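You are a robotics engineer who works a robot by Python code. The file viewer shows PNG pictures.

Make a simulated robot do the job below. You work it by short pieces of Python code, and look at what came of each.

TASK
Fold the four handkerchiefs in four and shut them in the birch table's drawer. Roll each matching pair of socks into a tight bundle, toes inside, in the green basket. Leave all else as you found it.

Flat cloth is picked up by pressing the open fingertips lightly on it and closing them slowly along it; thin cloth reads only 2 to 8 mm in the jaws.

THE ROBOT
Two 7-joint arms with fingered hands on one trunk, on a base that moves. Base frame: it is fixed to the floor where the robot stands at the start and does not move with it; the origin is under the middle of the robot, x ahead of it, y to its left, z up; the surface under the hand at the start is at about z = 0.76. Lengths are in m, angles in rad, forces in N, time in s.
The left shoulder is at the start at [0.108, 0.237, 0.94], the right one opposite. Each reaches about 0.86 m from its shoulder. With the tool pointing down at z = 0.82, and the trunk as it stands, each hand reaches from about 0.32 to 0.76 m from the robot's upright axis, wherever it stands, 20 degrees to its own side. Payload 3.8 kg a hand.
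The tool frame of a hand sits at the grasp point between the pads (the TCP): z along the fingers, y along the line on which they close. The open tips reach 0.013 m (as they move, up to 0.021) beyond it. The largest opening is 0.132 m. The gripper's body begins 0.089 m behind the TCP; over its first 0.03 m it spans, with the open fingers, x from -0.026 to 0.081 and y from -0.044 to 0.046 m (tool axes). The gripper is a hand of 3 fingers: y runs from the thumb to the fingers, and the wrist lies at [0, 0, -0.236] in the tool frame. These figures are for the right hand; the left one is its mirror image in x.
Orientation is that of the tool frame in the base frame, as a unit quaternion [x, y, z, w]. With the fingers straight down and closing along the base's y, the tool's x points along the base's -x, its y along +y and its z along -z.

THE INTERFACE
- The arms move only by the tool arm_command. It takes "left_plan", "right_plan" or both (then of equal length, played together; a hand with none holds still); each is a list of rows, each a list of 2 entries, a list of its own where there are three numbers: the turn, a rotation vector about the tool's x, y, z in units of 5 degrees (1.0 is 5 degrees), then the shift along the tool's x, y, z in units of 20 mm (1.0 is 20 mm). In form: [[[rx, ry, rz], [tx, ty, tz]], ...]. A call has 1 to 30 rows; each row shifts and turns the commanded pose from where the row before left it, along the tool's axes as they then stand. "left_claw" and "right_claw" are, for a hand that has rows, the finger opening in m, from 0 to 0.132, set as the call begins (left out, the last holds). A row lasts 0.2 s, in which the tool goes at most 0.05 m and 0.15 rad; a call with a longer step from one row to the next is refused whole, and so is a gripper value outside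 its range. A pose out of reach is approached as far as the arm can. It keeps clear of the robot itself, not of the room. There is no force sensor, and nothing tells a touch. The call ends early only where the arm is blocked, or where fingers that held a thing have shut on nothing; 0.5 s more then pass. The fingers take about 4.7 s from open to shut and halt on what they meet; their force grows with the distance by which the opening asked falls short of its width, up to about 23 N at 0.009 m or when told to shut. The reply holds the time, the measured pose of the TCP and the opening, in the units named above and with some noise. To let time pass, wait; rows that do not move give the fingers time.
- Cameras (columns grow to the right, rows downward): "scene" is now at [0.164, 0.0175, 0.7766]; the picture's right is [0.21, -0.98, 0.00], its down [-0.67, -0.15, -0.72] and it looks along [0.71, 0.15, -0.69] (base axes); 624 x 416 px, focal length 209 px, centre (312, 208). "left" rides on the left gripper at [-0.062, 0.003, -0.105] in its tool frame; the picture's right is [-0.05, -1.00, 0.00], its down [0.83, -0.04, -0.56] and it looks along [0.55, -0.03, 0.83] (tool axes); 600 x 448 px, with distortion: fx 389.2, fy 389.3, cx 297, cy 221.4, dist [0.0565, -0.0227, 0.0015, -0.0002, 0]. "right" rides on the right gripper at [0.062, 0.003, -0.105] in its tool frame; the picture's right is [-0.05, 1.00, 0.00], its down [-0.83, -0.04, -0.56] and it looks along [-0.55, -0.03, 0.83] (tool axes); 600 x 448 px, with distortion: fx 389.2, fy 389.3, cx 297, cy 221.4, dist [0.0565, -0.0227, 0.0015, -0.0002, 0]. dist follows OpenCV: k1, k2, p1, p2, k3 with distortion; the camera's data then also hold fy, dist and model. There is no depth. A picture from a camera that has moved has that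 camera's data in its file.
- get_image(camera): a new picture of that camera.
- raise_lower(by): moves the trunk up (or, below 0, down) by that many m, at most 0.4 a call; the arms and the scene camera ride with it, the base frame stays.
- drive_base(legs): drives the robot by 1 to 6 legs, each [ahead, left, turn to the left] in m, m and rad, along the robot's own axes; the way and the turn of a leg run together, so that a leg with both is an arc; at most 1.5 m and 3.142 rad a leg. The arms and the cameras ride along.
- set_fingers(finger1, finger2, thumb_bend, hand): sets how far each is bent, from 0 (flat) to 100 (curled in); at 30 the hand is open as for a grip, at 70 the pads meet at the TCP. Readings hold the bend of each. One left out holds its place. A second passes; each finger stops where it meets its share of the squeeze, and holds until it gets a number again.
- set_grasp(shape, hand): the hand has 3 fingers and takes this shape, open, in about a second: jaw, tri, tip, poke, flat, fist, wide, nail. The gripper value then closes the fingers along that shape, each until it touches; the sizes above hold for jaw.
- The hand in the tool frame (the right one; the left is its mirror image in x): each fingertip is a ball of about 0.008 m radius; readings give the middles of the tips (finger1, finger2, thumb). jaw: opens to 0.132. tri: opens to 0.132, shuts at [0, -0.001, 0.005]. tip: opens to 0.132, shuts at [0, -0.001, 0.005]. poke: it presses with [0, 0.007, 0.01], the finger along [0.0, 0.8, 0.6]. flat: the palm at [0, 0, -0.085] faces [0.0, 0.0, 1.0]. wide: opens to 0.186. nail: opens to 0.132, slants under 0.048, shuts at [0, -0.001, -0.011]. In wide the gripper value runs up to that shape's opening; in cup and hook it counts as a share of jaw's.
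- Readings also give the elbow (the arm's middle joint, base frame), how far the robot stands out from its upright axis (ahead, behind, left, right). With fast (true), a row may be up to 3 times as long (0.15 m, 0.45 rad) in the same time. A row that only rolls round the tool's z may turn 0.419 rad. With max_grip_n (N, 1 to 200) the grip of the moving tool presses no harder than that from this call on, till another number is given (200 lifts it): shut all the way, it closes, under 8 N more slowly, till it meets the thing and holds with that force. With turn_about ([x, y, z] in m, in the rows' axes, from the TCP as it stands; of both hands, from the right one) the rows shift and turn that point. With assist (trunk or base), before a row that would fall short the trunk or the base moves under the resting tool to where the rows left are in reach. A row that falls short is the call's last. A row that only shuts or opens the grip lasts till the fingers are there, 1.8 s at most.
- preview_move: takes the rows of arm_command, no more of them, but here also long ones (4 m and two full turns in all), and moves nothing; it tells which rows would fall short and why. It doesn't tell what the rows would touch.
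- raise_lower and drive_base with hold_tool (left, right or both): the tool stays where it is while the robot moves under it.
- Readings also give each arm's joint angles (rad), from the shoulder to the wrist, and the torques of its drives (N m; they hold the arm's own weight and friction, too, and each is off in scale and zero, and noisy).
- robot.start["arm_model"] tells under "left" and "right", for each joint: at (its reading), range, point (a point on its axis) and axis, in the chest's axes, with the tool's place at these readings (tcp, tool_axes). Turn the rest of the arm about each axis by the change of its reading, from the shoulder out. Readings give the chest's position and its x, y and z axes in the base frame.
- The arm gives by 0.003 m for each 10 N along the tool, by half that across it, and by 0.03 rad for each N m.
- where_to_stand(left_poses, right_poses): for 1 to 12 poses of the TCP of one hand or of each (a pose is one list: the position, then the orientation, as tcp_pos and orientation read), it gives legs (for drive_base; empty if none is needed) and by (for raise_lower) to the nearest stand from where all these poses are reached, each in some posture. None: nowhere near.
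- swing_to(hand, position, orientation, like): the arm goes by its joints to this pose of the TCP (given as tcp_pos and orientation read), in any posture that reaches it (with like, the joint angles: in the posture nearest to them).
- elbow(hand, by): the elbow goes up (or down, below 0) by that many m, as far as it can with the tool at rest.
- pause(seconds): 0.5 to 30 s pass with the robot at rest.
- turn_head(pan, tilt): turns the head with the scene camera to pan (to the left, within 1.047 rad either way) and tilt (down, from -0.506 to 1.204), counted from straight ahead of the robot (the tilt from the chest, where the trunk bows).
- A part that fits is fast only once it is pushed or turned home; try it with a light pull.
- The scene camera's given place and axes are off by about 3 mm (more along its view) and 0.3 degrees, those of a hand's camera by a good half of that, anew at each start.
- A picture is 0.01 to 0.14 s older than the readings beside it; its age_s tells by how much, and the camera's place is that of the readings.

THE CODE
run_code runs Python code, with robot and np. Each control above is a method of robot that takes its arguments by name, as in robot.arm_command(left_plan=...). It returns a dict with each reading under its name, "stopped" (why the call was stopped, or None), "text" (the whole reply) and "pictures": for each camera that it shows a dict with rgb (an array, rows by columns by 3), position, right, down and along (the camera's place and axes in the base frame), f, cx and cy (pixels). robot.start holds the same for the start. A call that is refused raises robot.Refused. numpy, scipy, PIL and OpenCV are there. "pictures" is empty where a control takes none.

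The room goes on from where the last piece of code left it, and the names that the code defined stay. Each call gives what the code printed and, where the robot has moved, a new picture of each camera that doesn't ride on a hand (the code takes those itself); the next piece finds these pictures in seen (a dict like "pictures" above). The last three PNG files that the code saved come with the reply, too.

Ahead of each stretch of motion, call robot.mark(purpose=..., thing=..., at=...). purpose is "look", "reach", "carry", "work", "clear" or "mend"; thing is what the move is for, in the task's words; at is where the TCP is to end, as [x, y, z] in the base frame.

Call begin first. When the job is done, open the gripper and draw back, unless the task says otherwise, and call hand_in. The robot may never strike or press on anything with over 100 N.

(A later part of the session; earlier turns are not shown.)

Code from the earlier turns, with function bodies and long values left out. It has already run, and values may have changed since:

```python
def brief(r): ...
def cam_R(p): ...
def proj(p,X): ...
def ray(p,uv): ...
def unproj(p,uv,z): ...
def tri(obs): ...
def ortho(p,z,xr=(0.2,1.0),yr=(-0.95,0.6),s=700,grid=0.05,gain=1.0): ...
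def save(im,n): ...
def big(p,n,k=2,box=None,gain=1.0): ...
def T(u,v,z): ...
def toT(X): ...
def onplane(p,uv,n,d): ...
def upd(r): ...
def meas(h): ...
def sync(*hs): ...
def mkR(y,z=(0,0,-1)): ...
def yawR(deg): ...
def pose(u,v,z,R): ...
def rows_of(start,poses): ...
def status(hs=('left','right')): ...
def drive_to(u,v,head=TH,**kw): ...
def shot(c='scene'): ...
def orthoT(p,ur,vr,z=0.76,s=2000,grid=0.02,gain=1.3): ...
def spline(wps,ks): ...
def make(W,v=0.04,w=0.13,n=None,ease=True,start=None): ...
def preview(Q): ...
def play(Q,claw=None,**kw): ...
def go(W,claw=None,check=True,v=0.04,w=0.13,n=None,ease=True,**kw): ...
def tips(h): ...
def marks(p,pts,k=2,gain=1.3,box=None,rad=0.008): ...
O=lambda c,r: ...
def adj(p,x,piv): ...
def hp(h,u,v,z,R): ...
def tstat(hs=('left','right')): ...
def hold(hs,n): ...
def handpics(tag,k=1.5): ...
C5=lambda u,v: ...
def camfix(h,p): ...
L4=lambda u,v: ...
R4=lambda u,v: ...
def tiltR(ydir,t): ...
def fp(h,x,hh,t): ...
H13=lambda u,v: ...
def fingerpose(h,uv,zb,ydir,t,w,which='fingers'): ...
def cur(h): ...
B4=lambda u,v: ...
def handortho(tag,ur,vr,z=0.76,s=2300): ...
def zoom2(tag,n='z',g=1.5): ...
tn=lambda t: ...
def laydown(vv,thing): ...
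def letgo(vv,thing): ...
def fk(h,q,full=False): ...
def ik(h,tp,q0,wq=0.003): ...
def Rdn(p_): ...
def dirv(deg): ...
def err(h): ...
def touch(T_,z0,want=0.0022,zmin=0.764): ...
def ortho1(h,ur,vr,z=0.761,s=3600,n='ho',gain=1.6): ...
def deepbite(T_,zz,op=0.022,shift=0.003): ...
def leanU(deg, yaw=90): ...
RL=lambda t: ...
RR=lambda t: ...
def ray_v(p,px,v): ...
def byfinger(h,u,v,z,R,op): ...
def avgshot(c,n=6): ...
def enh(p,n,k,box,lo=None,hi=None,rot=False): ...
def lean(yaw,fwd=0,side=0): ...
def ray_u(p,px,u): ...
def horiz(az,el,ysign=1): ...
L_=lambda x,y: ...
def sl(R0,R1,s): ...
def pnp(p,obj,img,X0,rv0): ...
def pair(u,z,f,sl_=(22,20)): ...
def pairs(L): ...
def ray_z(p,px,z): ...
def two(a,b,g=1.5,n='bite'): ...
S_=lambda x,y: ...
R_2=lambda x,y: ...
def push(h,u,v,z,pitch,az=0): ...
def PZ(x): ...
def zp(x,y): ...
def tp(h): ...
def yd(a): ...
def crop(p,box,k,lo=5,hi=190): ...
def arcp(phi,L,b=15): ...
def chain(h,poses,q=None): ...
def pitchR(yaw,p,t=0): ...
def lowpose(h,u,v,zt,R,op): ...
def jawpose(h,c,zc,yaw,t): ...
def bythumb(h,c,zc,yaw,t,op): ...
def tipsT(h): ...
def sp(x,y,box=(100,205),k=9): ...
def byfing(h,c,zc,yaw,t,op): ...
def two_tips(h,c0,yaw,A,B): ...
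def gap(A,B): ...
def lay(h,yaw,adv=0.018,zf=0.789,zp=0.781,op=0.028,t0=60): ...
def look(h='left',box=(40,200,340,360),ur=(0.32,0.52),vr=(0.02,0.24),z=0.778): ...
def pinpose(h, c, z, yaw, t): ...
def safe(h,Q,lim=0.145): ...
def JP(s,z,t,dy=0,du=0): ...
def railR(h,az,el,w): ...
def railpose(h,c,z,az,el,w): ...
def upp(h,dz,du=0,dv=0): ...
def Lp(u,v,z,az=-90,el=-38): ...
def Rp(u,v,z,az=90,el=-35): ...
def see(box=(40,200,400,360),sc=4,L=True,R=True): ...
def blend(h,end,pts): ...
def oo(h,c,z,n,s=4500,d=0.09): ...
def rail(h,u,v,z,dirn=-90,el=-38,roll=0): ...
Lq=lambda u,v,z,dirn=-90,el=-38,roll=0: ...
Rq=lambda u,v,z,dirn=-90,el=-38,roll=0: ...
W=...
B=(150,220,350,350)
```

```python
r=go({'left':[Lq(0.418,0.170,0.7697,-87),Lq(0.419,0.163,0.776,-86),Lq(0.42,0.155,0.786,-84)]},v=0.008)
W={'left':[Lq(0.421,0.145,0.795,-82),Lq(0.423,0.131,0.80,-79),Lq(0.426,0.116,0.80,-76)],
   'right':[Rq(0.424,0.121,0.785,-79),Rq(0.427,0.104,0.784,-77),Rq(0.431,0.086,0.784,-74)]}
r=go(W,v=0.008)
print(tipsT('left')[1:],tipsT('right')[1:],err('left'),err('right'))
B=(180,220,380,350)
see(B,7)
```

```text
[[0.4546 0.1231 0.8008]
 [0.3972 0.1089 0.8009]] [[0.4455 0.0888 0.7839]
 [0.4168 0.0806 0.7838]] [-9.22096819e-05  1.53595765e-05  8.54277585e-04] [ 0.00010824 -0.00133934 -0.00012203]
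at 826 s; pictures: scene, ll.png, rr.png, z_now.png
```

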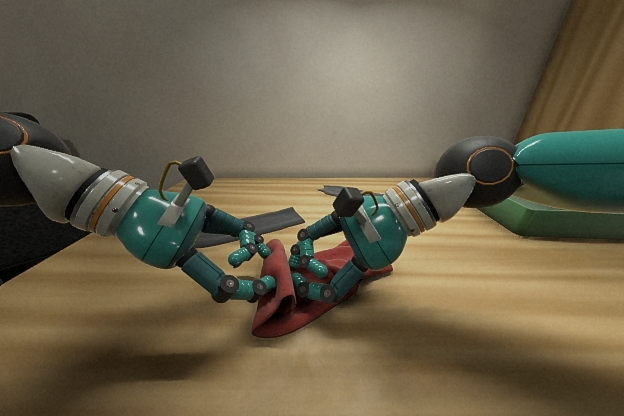

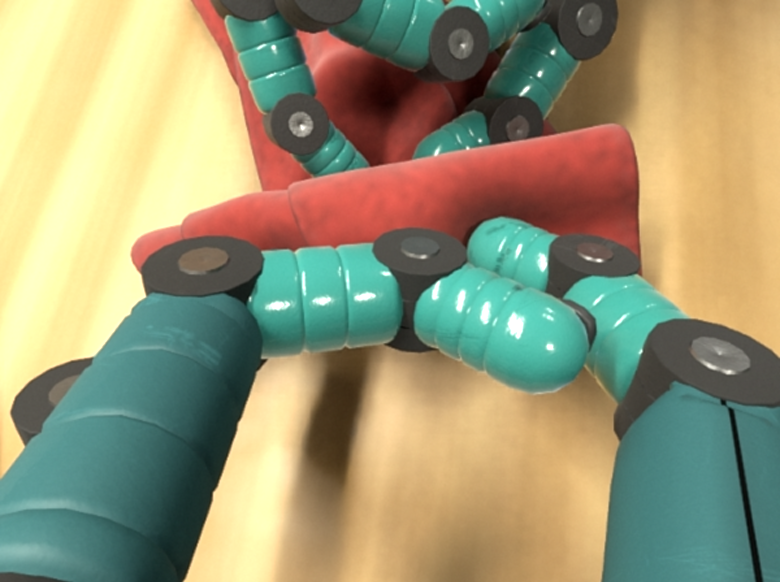

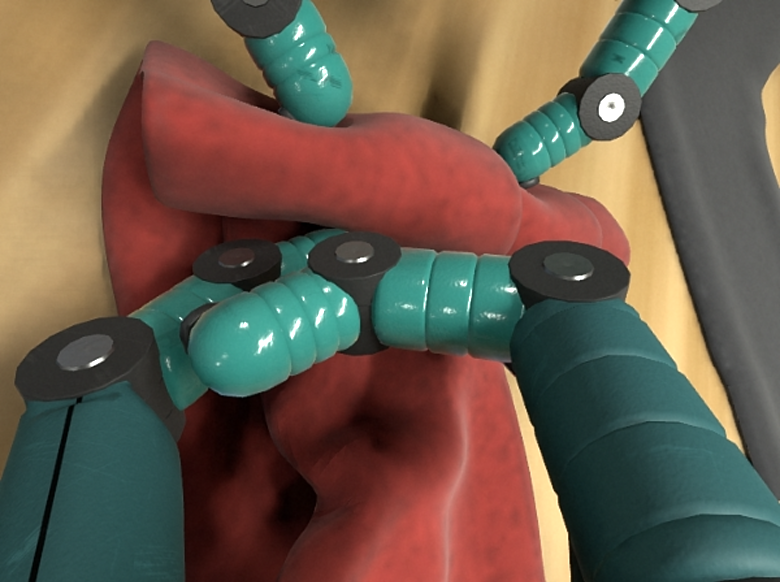

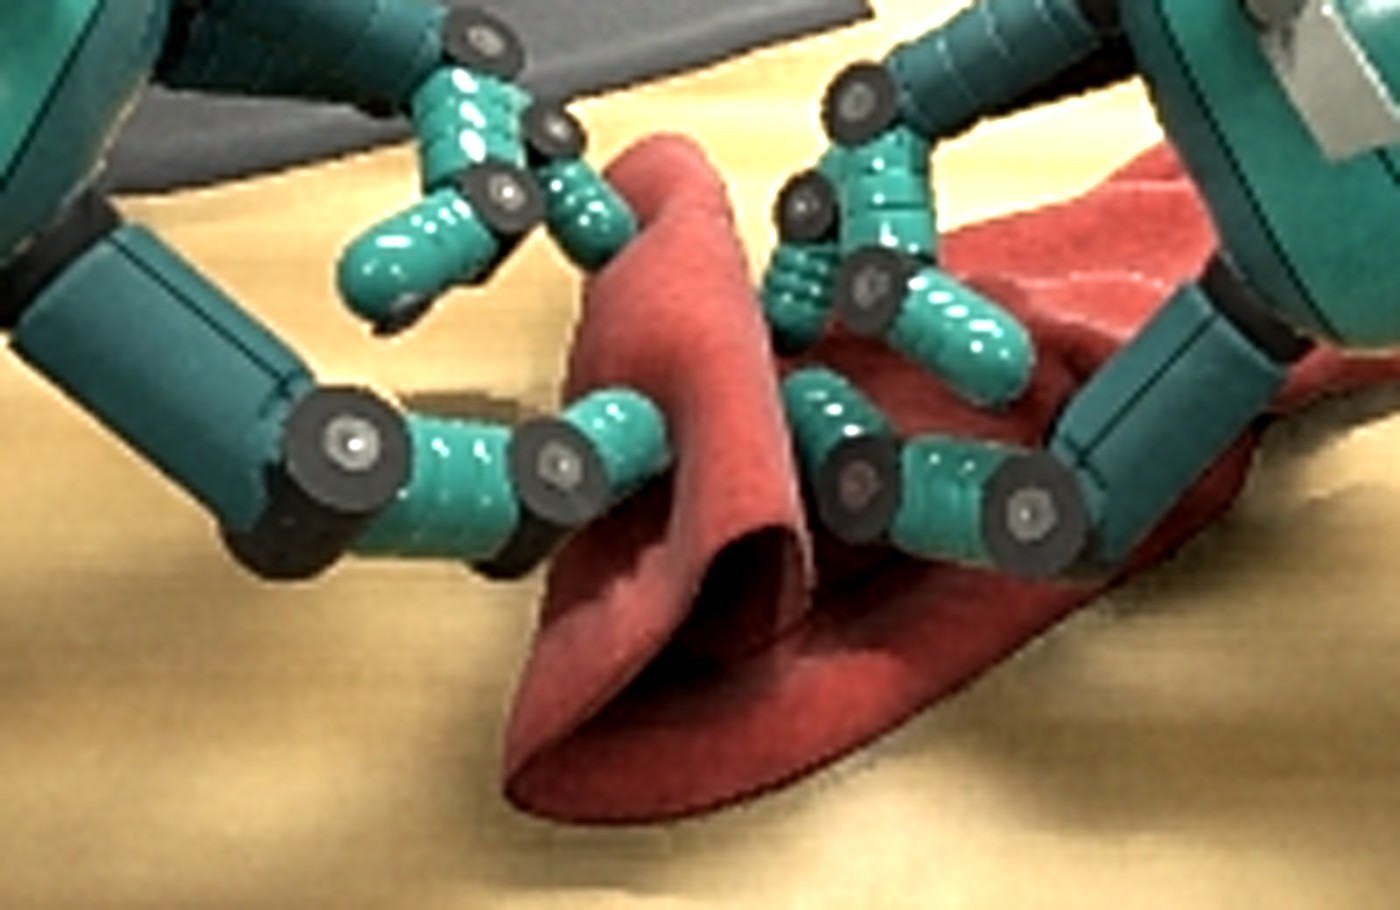

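```python
W={'left':[Lq(0.43,0.10,0.7985,-74),Lq(0.435,0.084,0.793,-72)],
   'right':[Rq(0.436,0.065,0.787,-72),Rq(0.444,0.042,0.794,-70)]}
r=go(W,v=0.009)
print(tipsT('left')[1:],tipsT('right')[1:],err('left'),err('right'))
see(B,7,L=False,R=False)
oo('right',(0.435,0.08),0.781,'hoR');oo('left',(0.435,0.08),0.781,'hoL')
```

```text
[[0.4633 0.0933 0.7937]
 [0.4071 0.075  0.7938]] [[0.4577 0.0451 0.7934]
 [0.4296 0.035  0.7934]] [0.00022959 0.00016076 0.00075428] [-0.00033716 -0.00198382 -0.00062203]
at 828 s; pictures: scene, z_now.png, hoR.png, hoL.png
```

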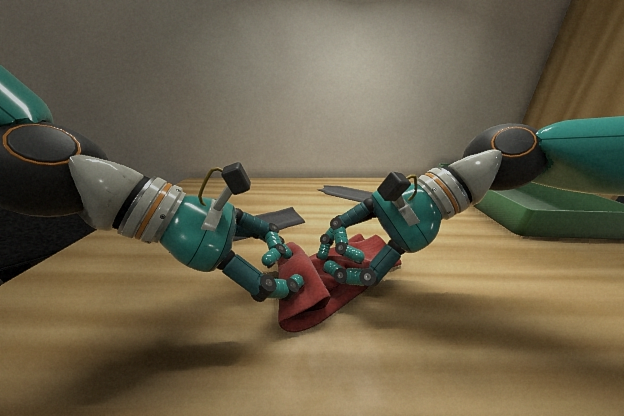

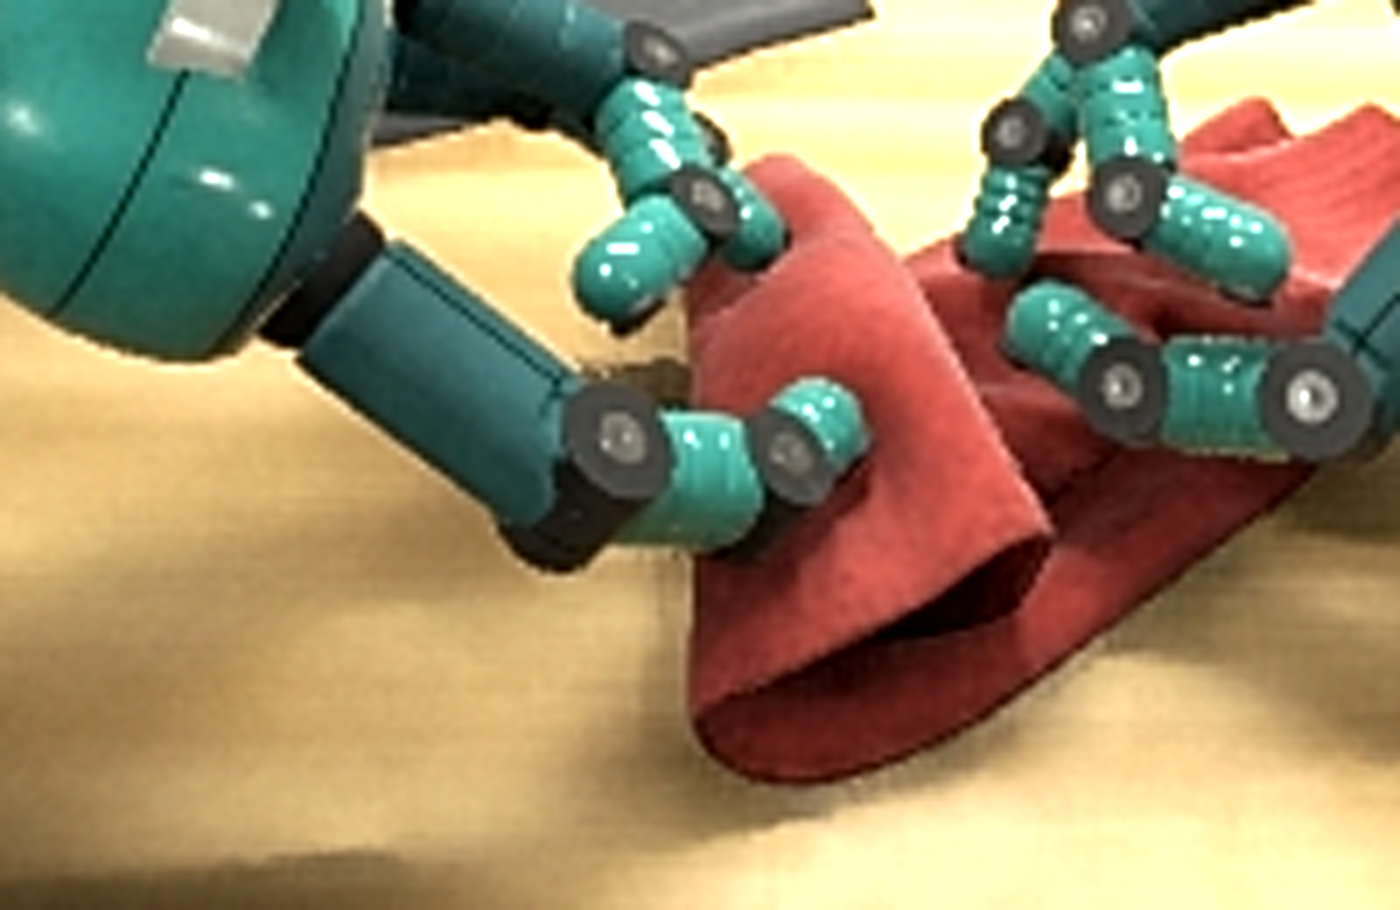

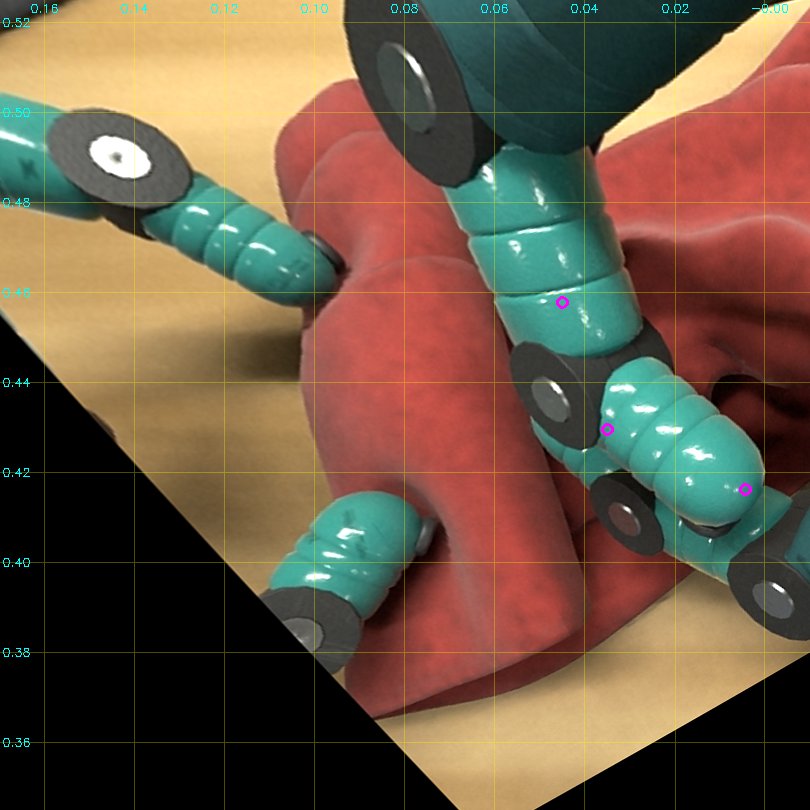

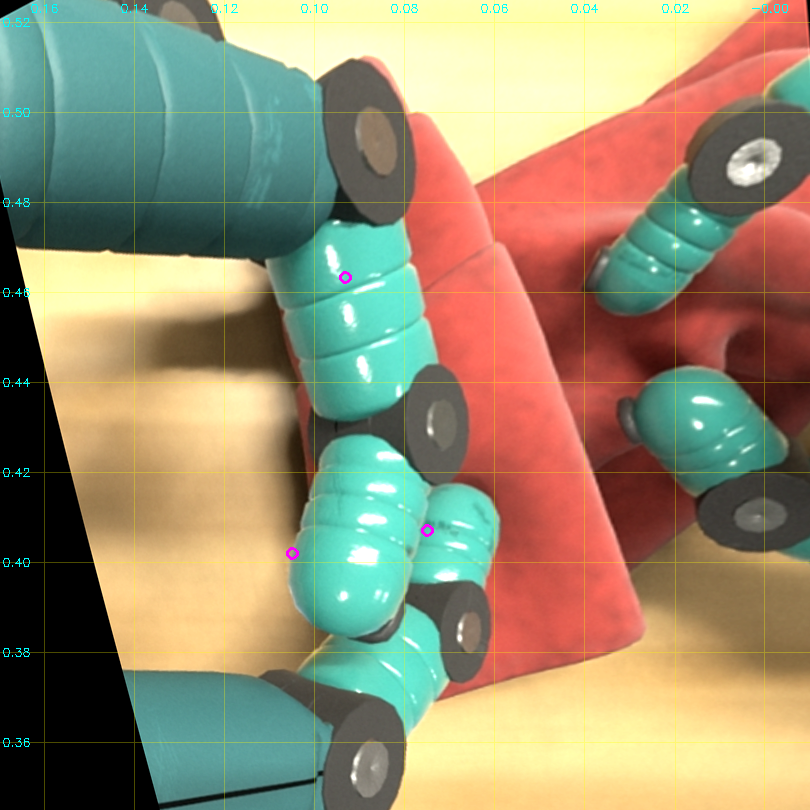

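```python
W={'left':[Lq(0.442,0.066,0.796,-71),Lq(0.449,0.047,0.7955,-70)],
   'right':[Rq(0.451,0.024,0.799,-69),Rq(0.46,0.002,0.803,-68)]}
r=go(W,v=0.009)
print(tipsT('left')[1:],tipsT('right')[1:],err('left'),err('right'))
B=(210,210,410,340)
see(B,7,L=False,R=False)
oo('right',(0.45,0.04),0.783,'hoR');oo('left',(0.45,0.04),0.783,'hoL')
```

```text
[[0.4772 0.0571 0.796 ]
 [0.4215 0.0372 0.7963]] [[ 0.4739  0.0057  0.8032]
 [ 0.4461 -0.0054  0.8031]] [0.00037075 0.00020366 0.00065428] [-9.70527775e-08 -1.83838940e-03  1.77965486e-04]
at 830 s; pictures: scene, z_now.png, hoR.png, hoL.png
```

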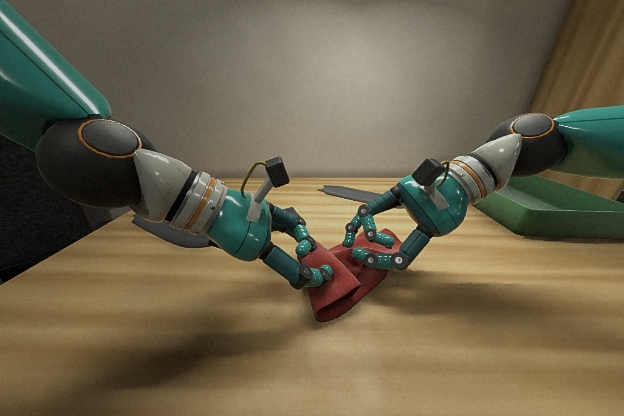

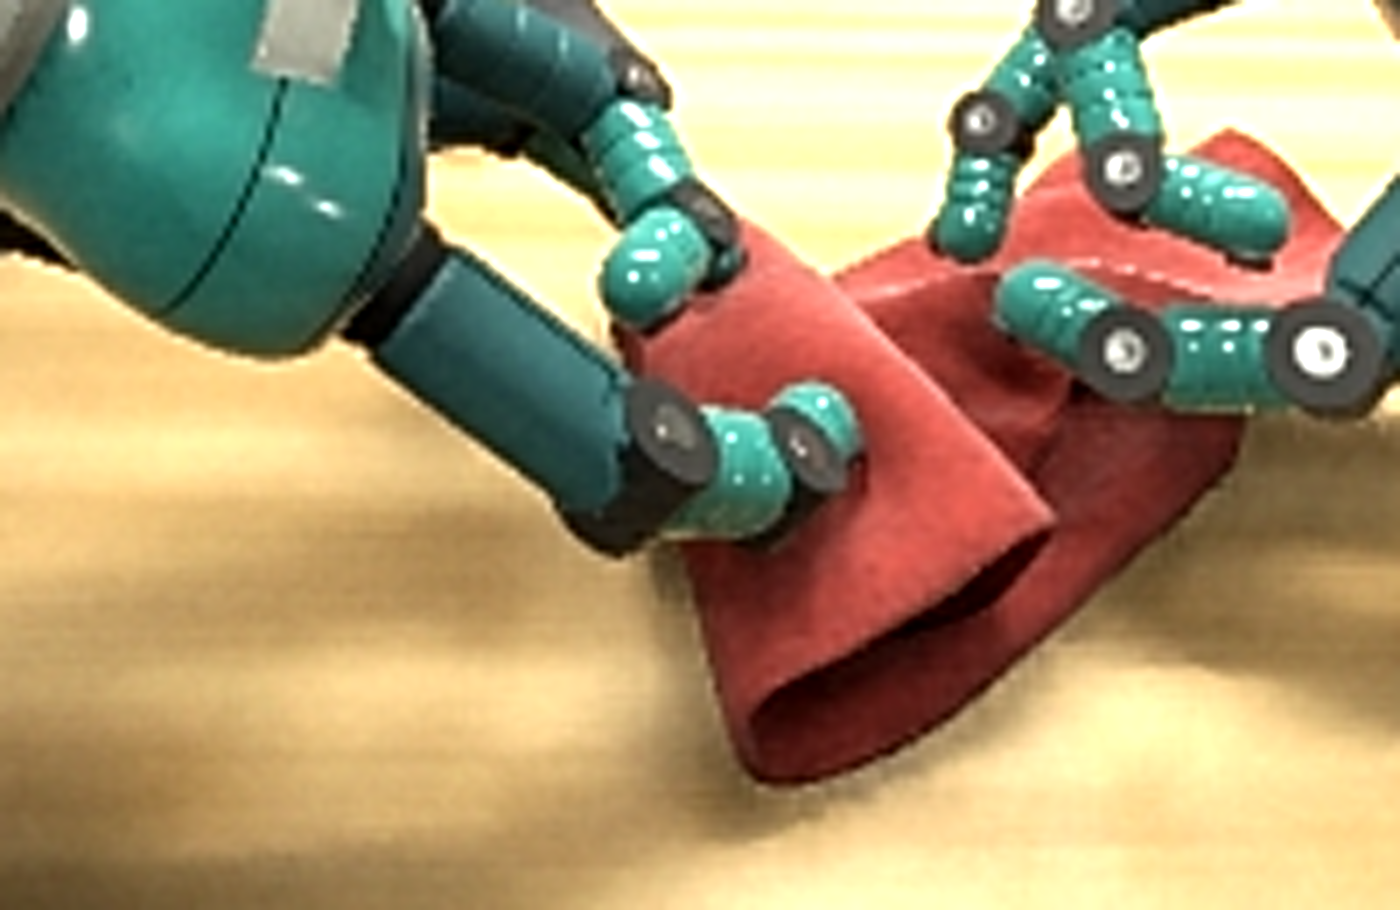

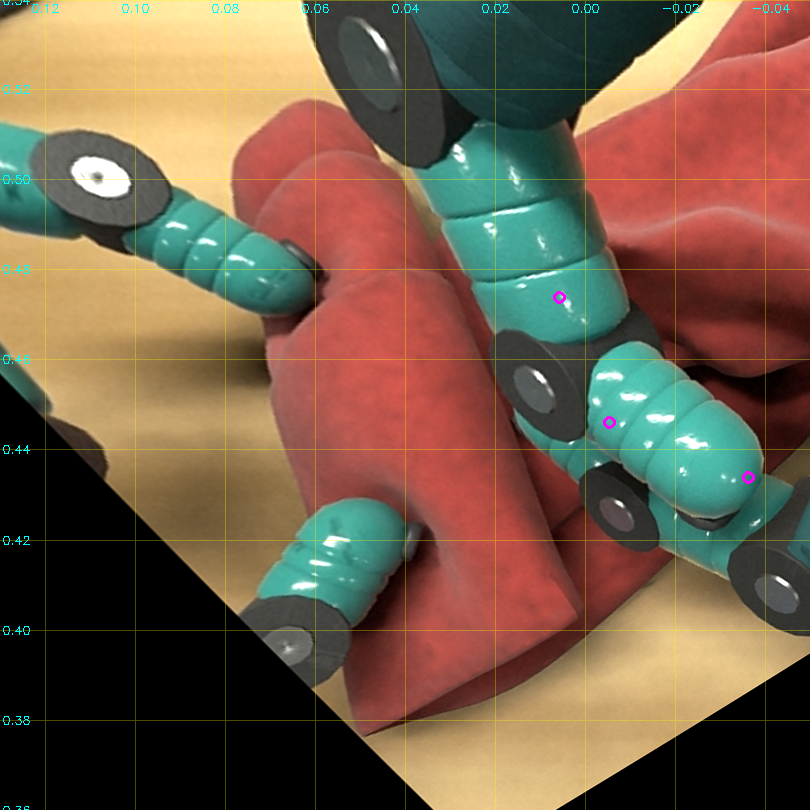

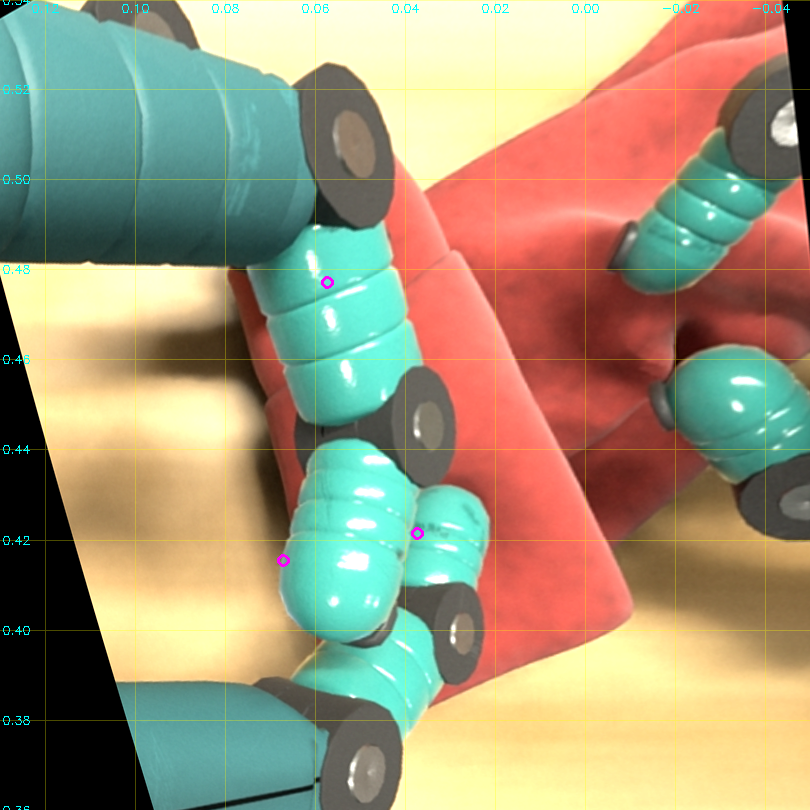

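```python
def fw(d): return np.array([np.cos(np.radians(d)),np.sin(np.radians(d))])
def LQ(c,s,z,d,**k): p=np.array(c)+fw(d)*s;return Lq(p[0],p[1],z,d,**k)
def RQ(c,s,z,d,**k): p=np.array(c)+fw(d)*s;return Rq(p[0],p[1],z,d+4,**k)
c=(0.452,0.023);d=-69   # pin on the roll's front
r=go({'right':[RQ(c,0.008,0.808,d),RQ(c,0,0.80,d),RQ(c,0,0.787,d)]},v=0.012)
print(tipsT('right')[1:],err('right'))
r=go({'left':[LQ(c,-0.03,0.806,d),LQ(c,-0.052,0.805,d),LQ(c,-0.067,0.788,d),LQ(c,-0.067,0.7697,d)]},v=0.018)
print(tipsT('left')[1:],err('left'),err('right'))
see(B,7)
```

```text
[[0.4652 0.028  0.7868]
 [0.4381 0.0153 0.7868]] [-0.00033972 -0.00135564 -0.00022203]
[[0.4564 0.0951 0.7702]
 [0.4012 0.074  0.7705]] [ 0.00086115 -0.00099746  0.00065428] [-2.24661355e-04 -1.43786521e-03 -2.20345143e-05]
at 834 s; pictures: scene, ll.png, rr.png, z_now.png
```

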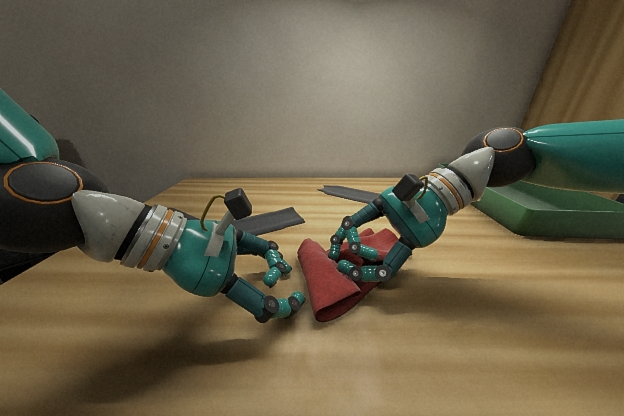

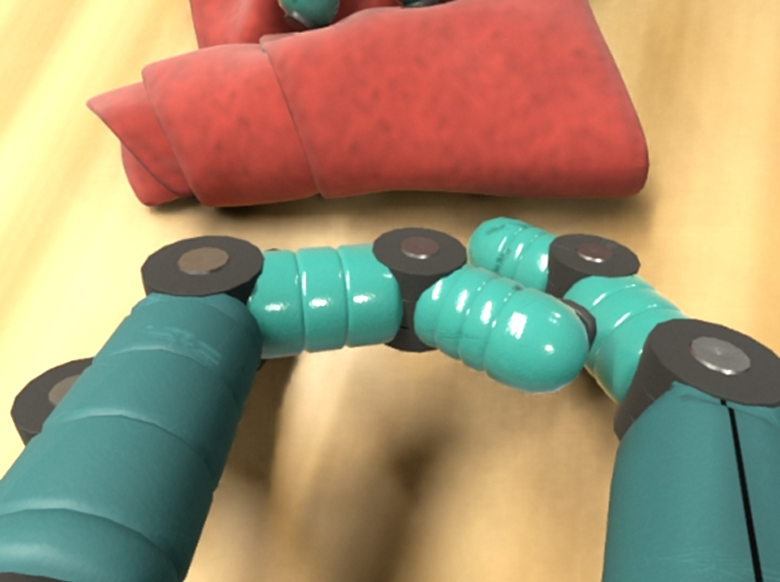

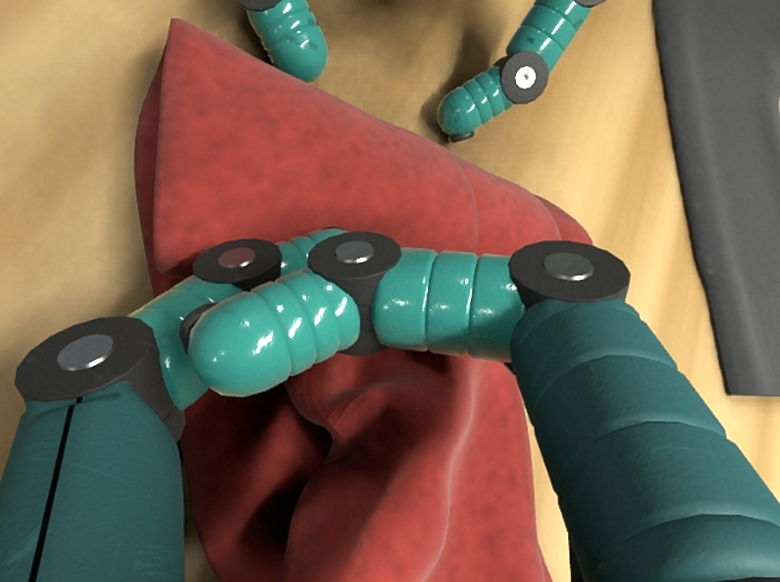

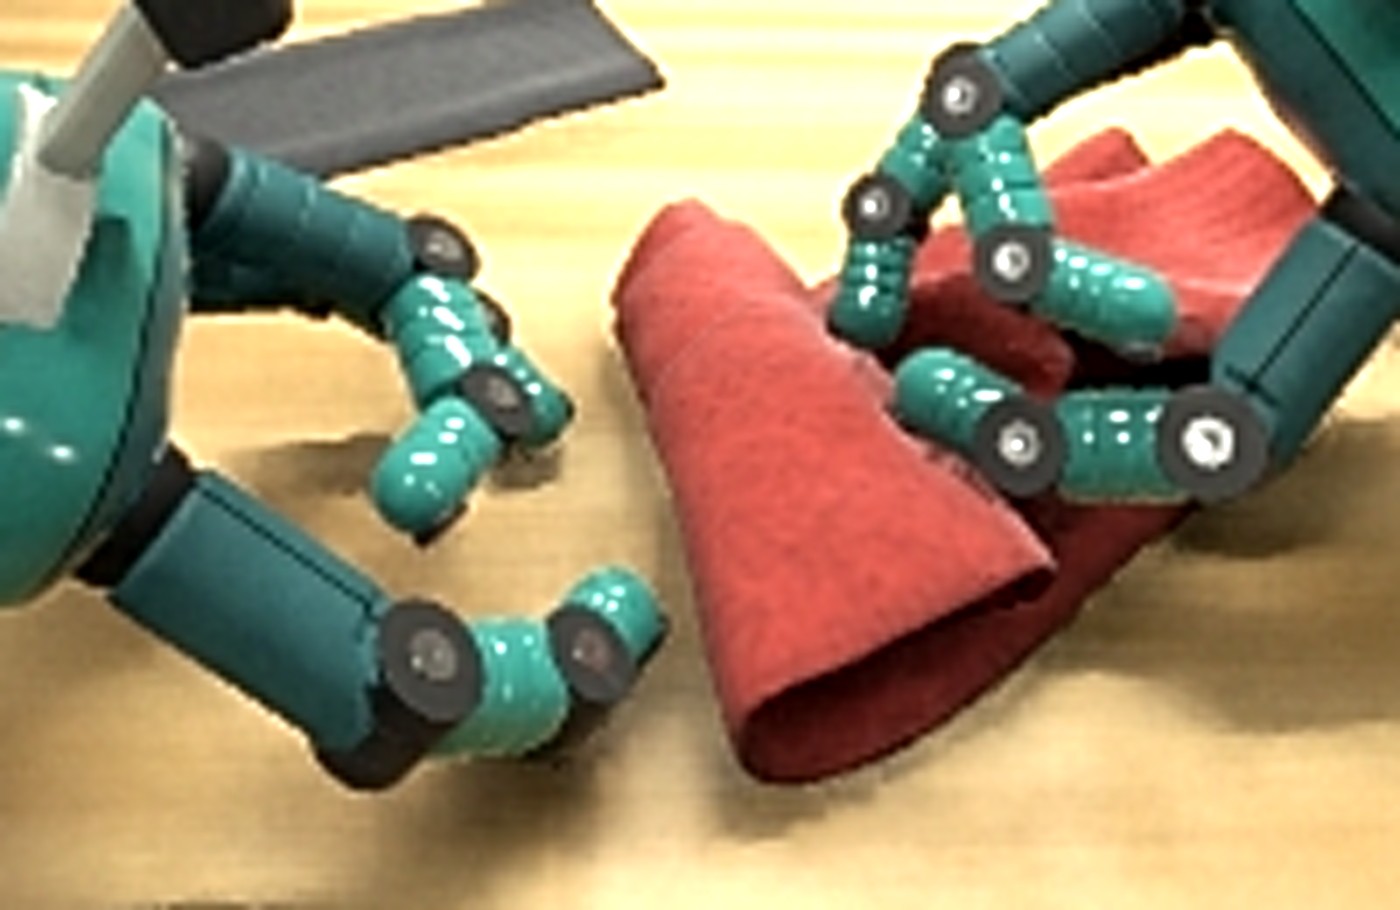

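```python
r=go({'left':[LQ(c,-0.047,0.7697,d-2),LQ(c,-0.039,0.776,d-2),LQ(c,-0.03,0.787,d-1)]},v=0.008)
W={'left':[LQ(c,-0.02,0.797,d),LQ(c,-0.005,0.8035,d),LQ(c,0.010,0.8045,d)],
   'right':[RQ(c,0.005,0.788,d),RQ(c,0.022,0.785,d),RQ(c,0.04,0.785,d)]}
r=go(W,v=0.008)
print(tipsT('left')[1:],tipsT('right')[1:],err('left'),err('right'))
B=(240,200,440,330)
see(B,7)
```

```text
[[0.4844 0.0236 0.8056]
 [0.4291 0.0025 0.8057]] [[ 0.4789 -0.0119  0.7839]
 [ 0.4524 -0.0223  0.7852]] [ 0.00118283 -0.00059845  0.00115428] [-0.00041269 -0.00158066  0.00017797]
at 839 s; pictures: scene, ll.png, rr.png, z_now.png
```

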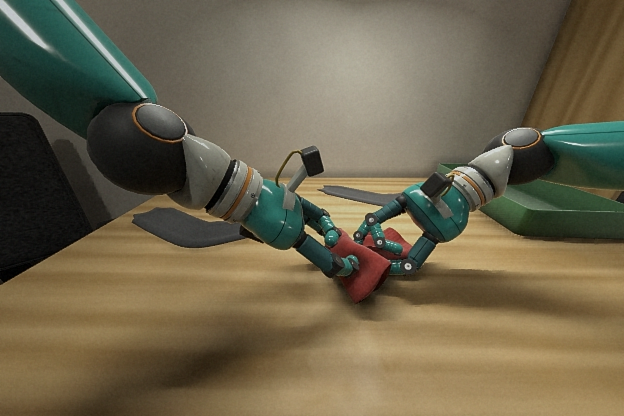

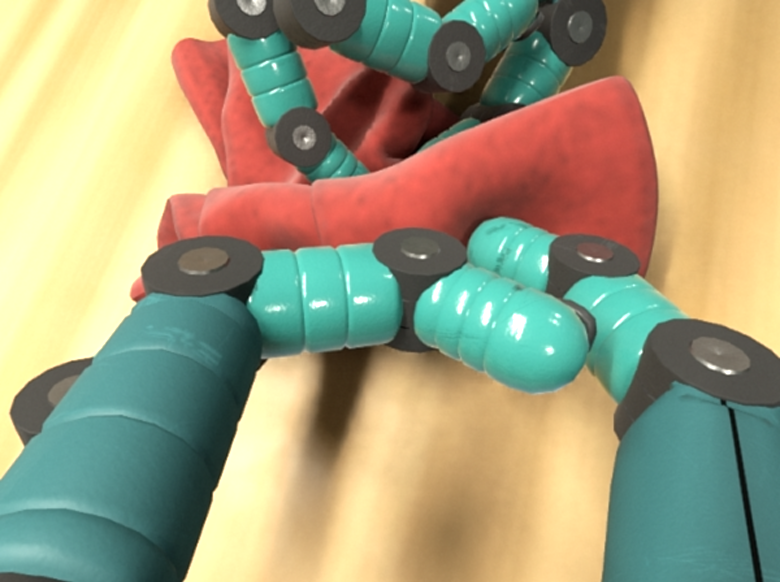

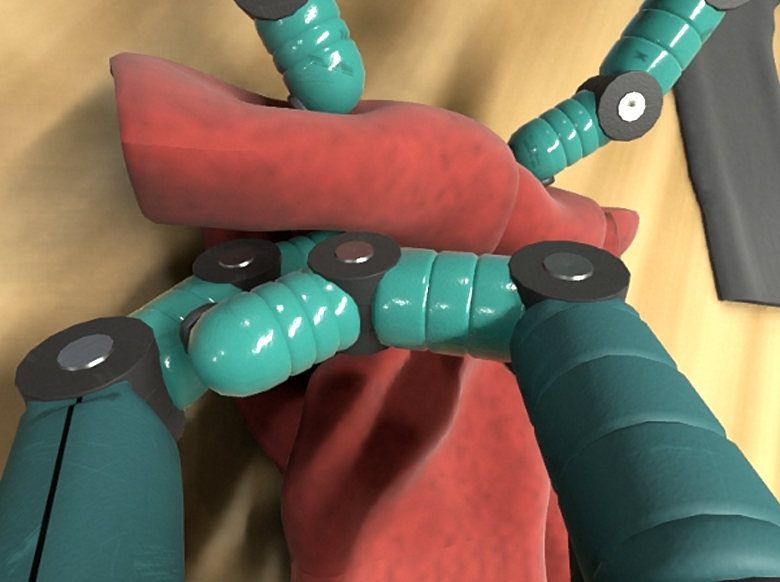

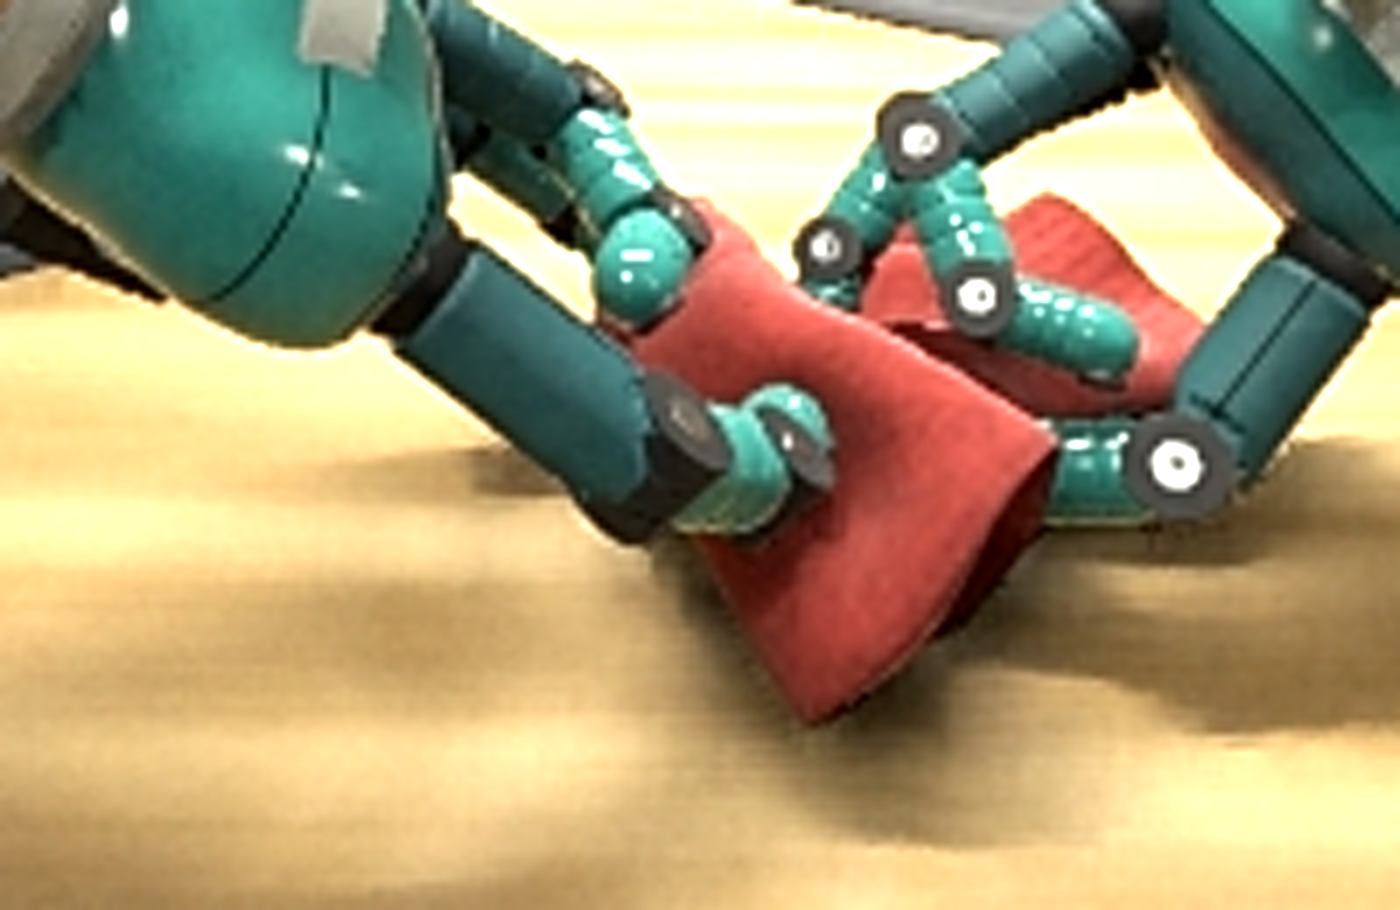

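```python
W={'left':[LQ(c,0.021,0.803,d),LQ(c,0.030,0.798,d)],
   'right':[RQ(c,0.061,0.789,d),RQ(c,0.084,0.80,d)]}
r=go(W,v=0.009)
print(tipsT('left')[1:],tipsT('right')[1:],err('left'),err('right'))
see(B,7,L=False,R=False)
oo('right',(0.47,-0.02),0.783,'hoR');oo('left',(0.47,-0.02),0.783,'hoL')
```

```text
[[ 0.4913  0.005   0.799 ]
 [ 0.4361 -0.0162  0.7993]] [[ 0.4949 -0.0517  0.7997]
 [ 0.4681 -0.0634  0.7997]] [ 0.00096555 -0.00053831  0.00115428] [-0.00052249 -0.0015898  -0.00032203]
at 842 s; pictures: scene, z_now.png, hoR.png, hoL.png
```

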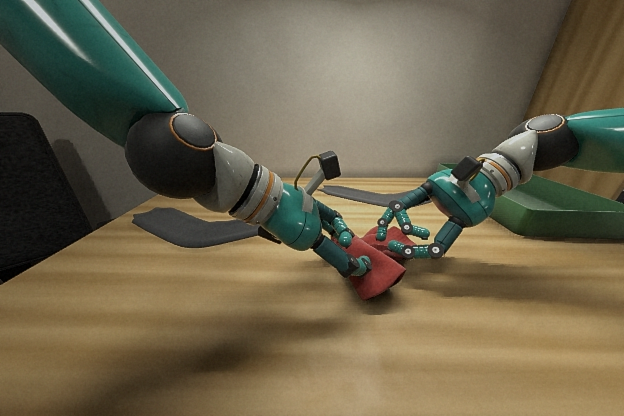

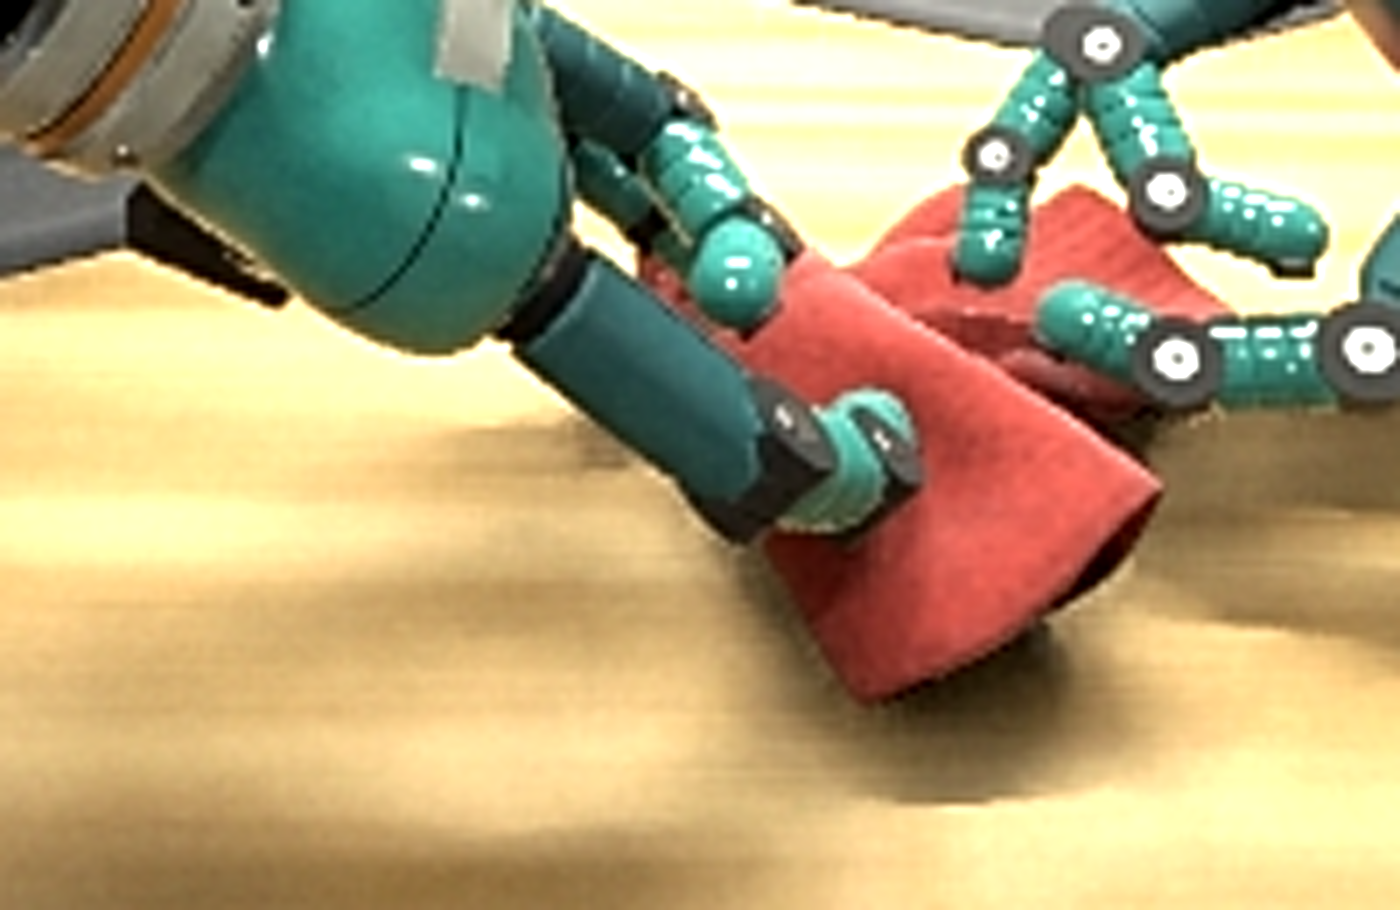

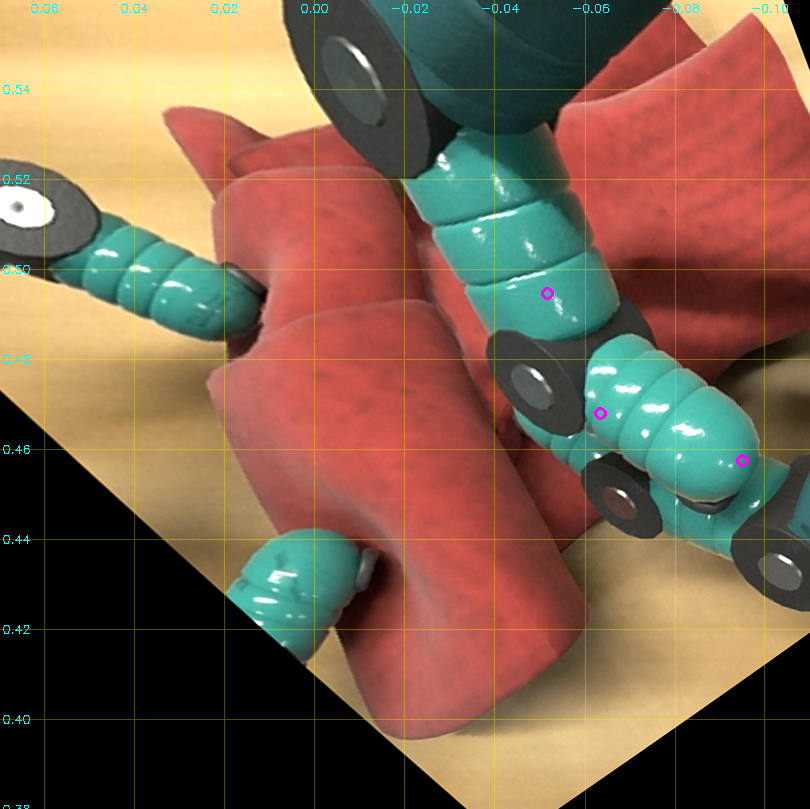

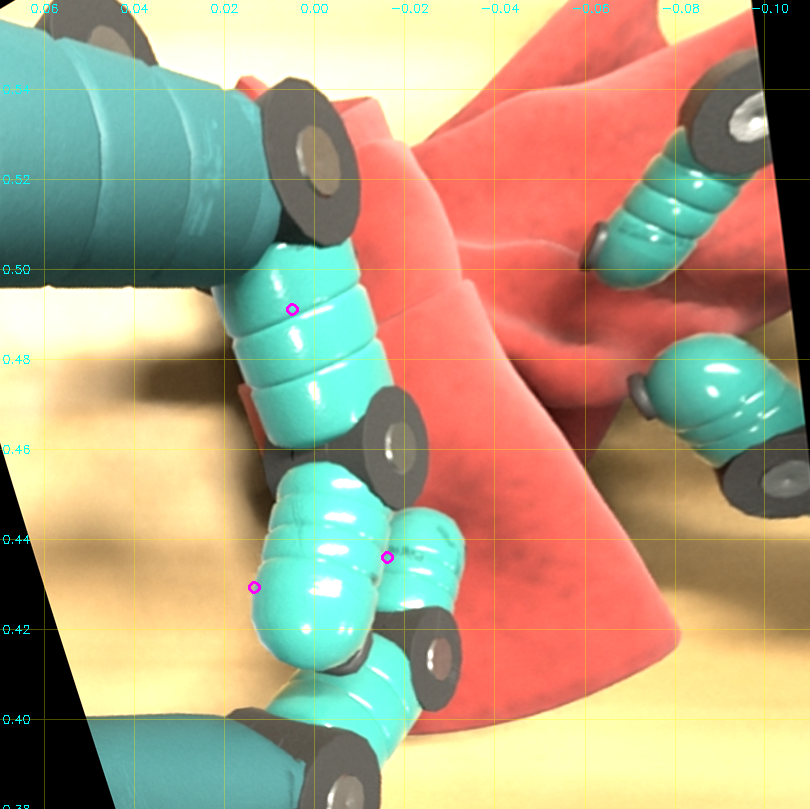

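```python
c=(0.476,-0.031);d=-65
r=go({'right':[RQ(c,0.012,0.812,d),RQ(c,0,0.806,d),RQ(c,0,0.79,d)]},v=0.012)
print(tipsT('right')[1:],err('right'))
r=go({'left':[LQ(c,-0.034,0.809,d),LQ(c,-0.055,0.806,d),LQ(c,-0.068,0.788,d),LQ(c,-0.066,0.7697,d)]},v=0.018)
print(tipsT('left')[1:],err('left'),err('right'))
see(B,7)
```

```text
[[ 0.489  -0.0265  0.79  ]
 [ 0.4629 -0.0399  0.79  ]] [ 2.96556899e-05 -1.66985507e-03 -2.20345143e-05]
[[0.476  0.0405 0.7712]
 [0.4223 0.0156 0.7713]] [ 0.00105344 -0.00075326  0.00155428] [ 0.0001283  -0.00165344  0.00017797]
at 846 s; pictures: scene, ll.png, rr.png, z_now.png
```

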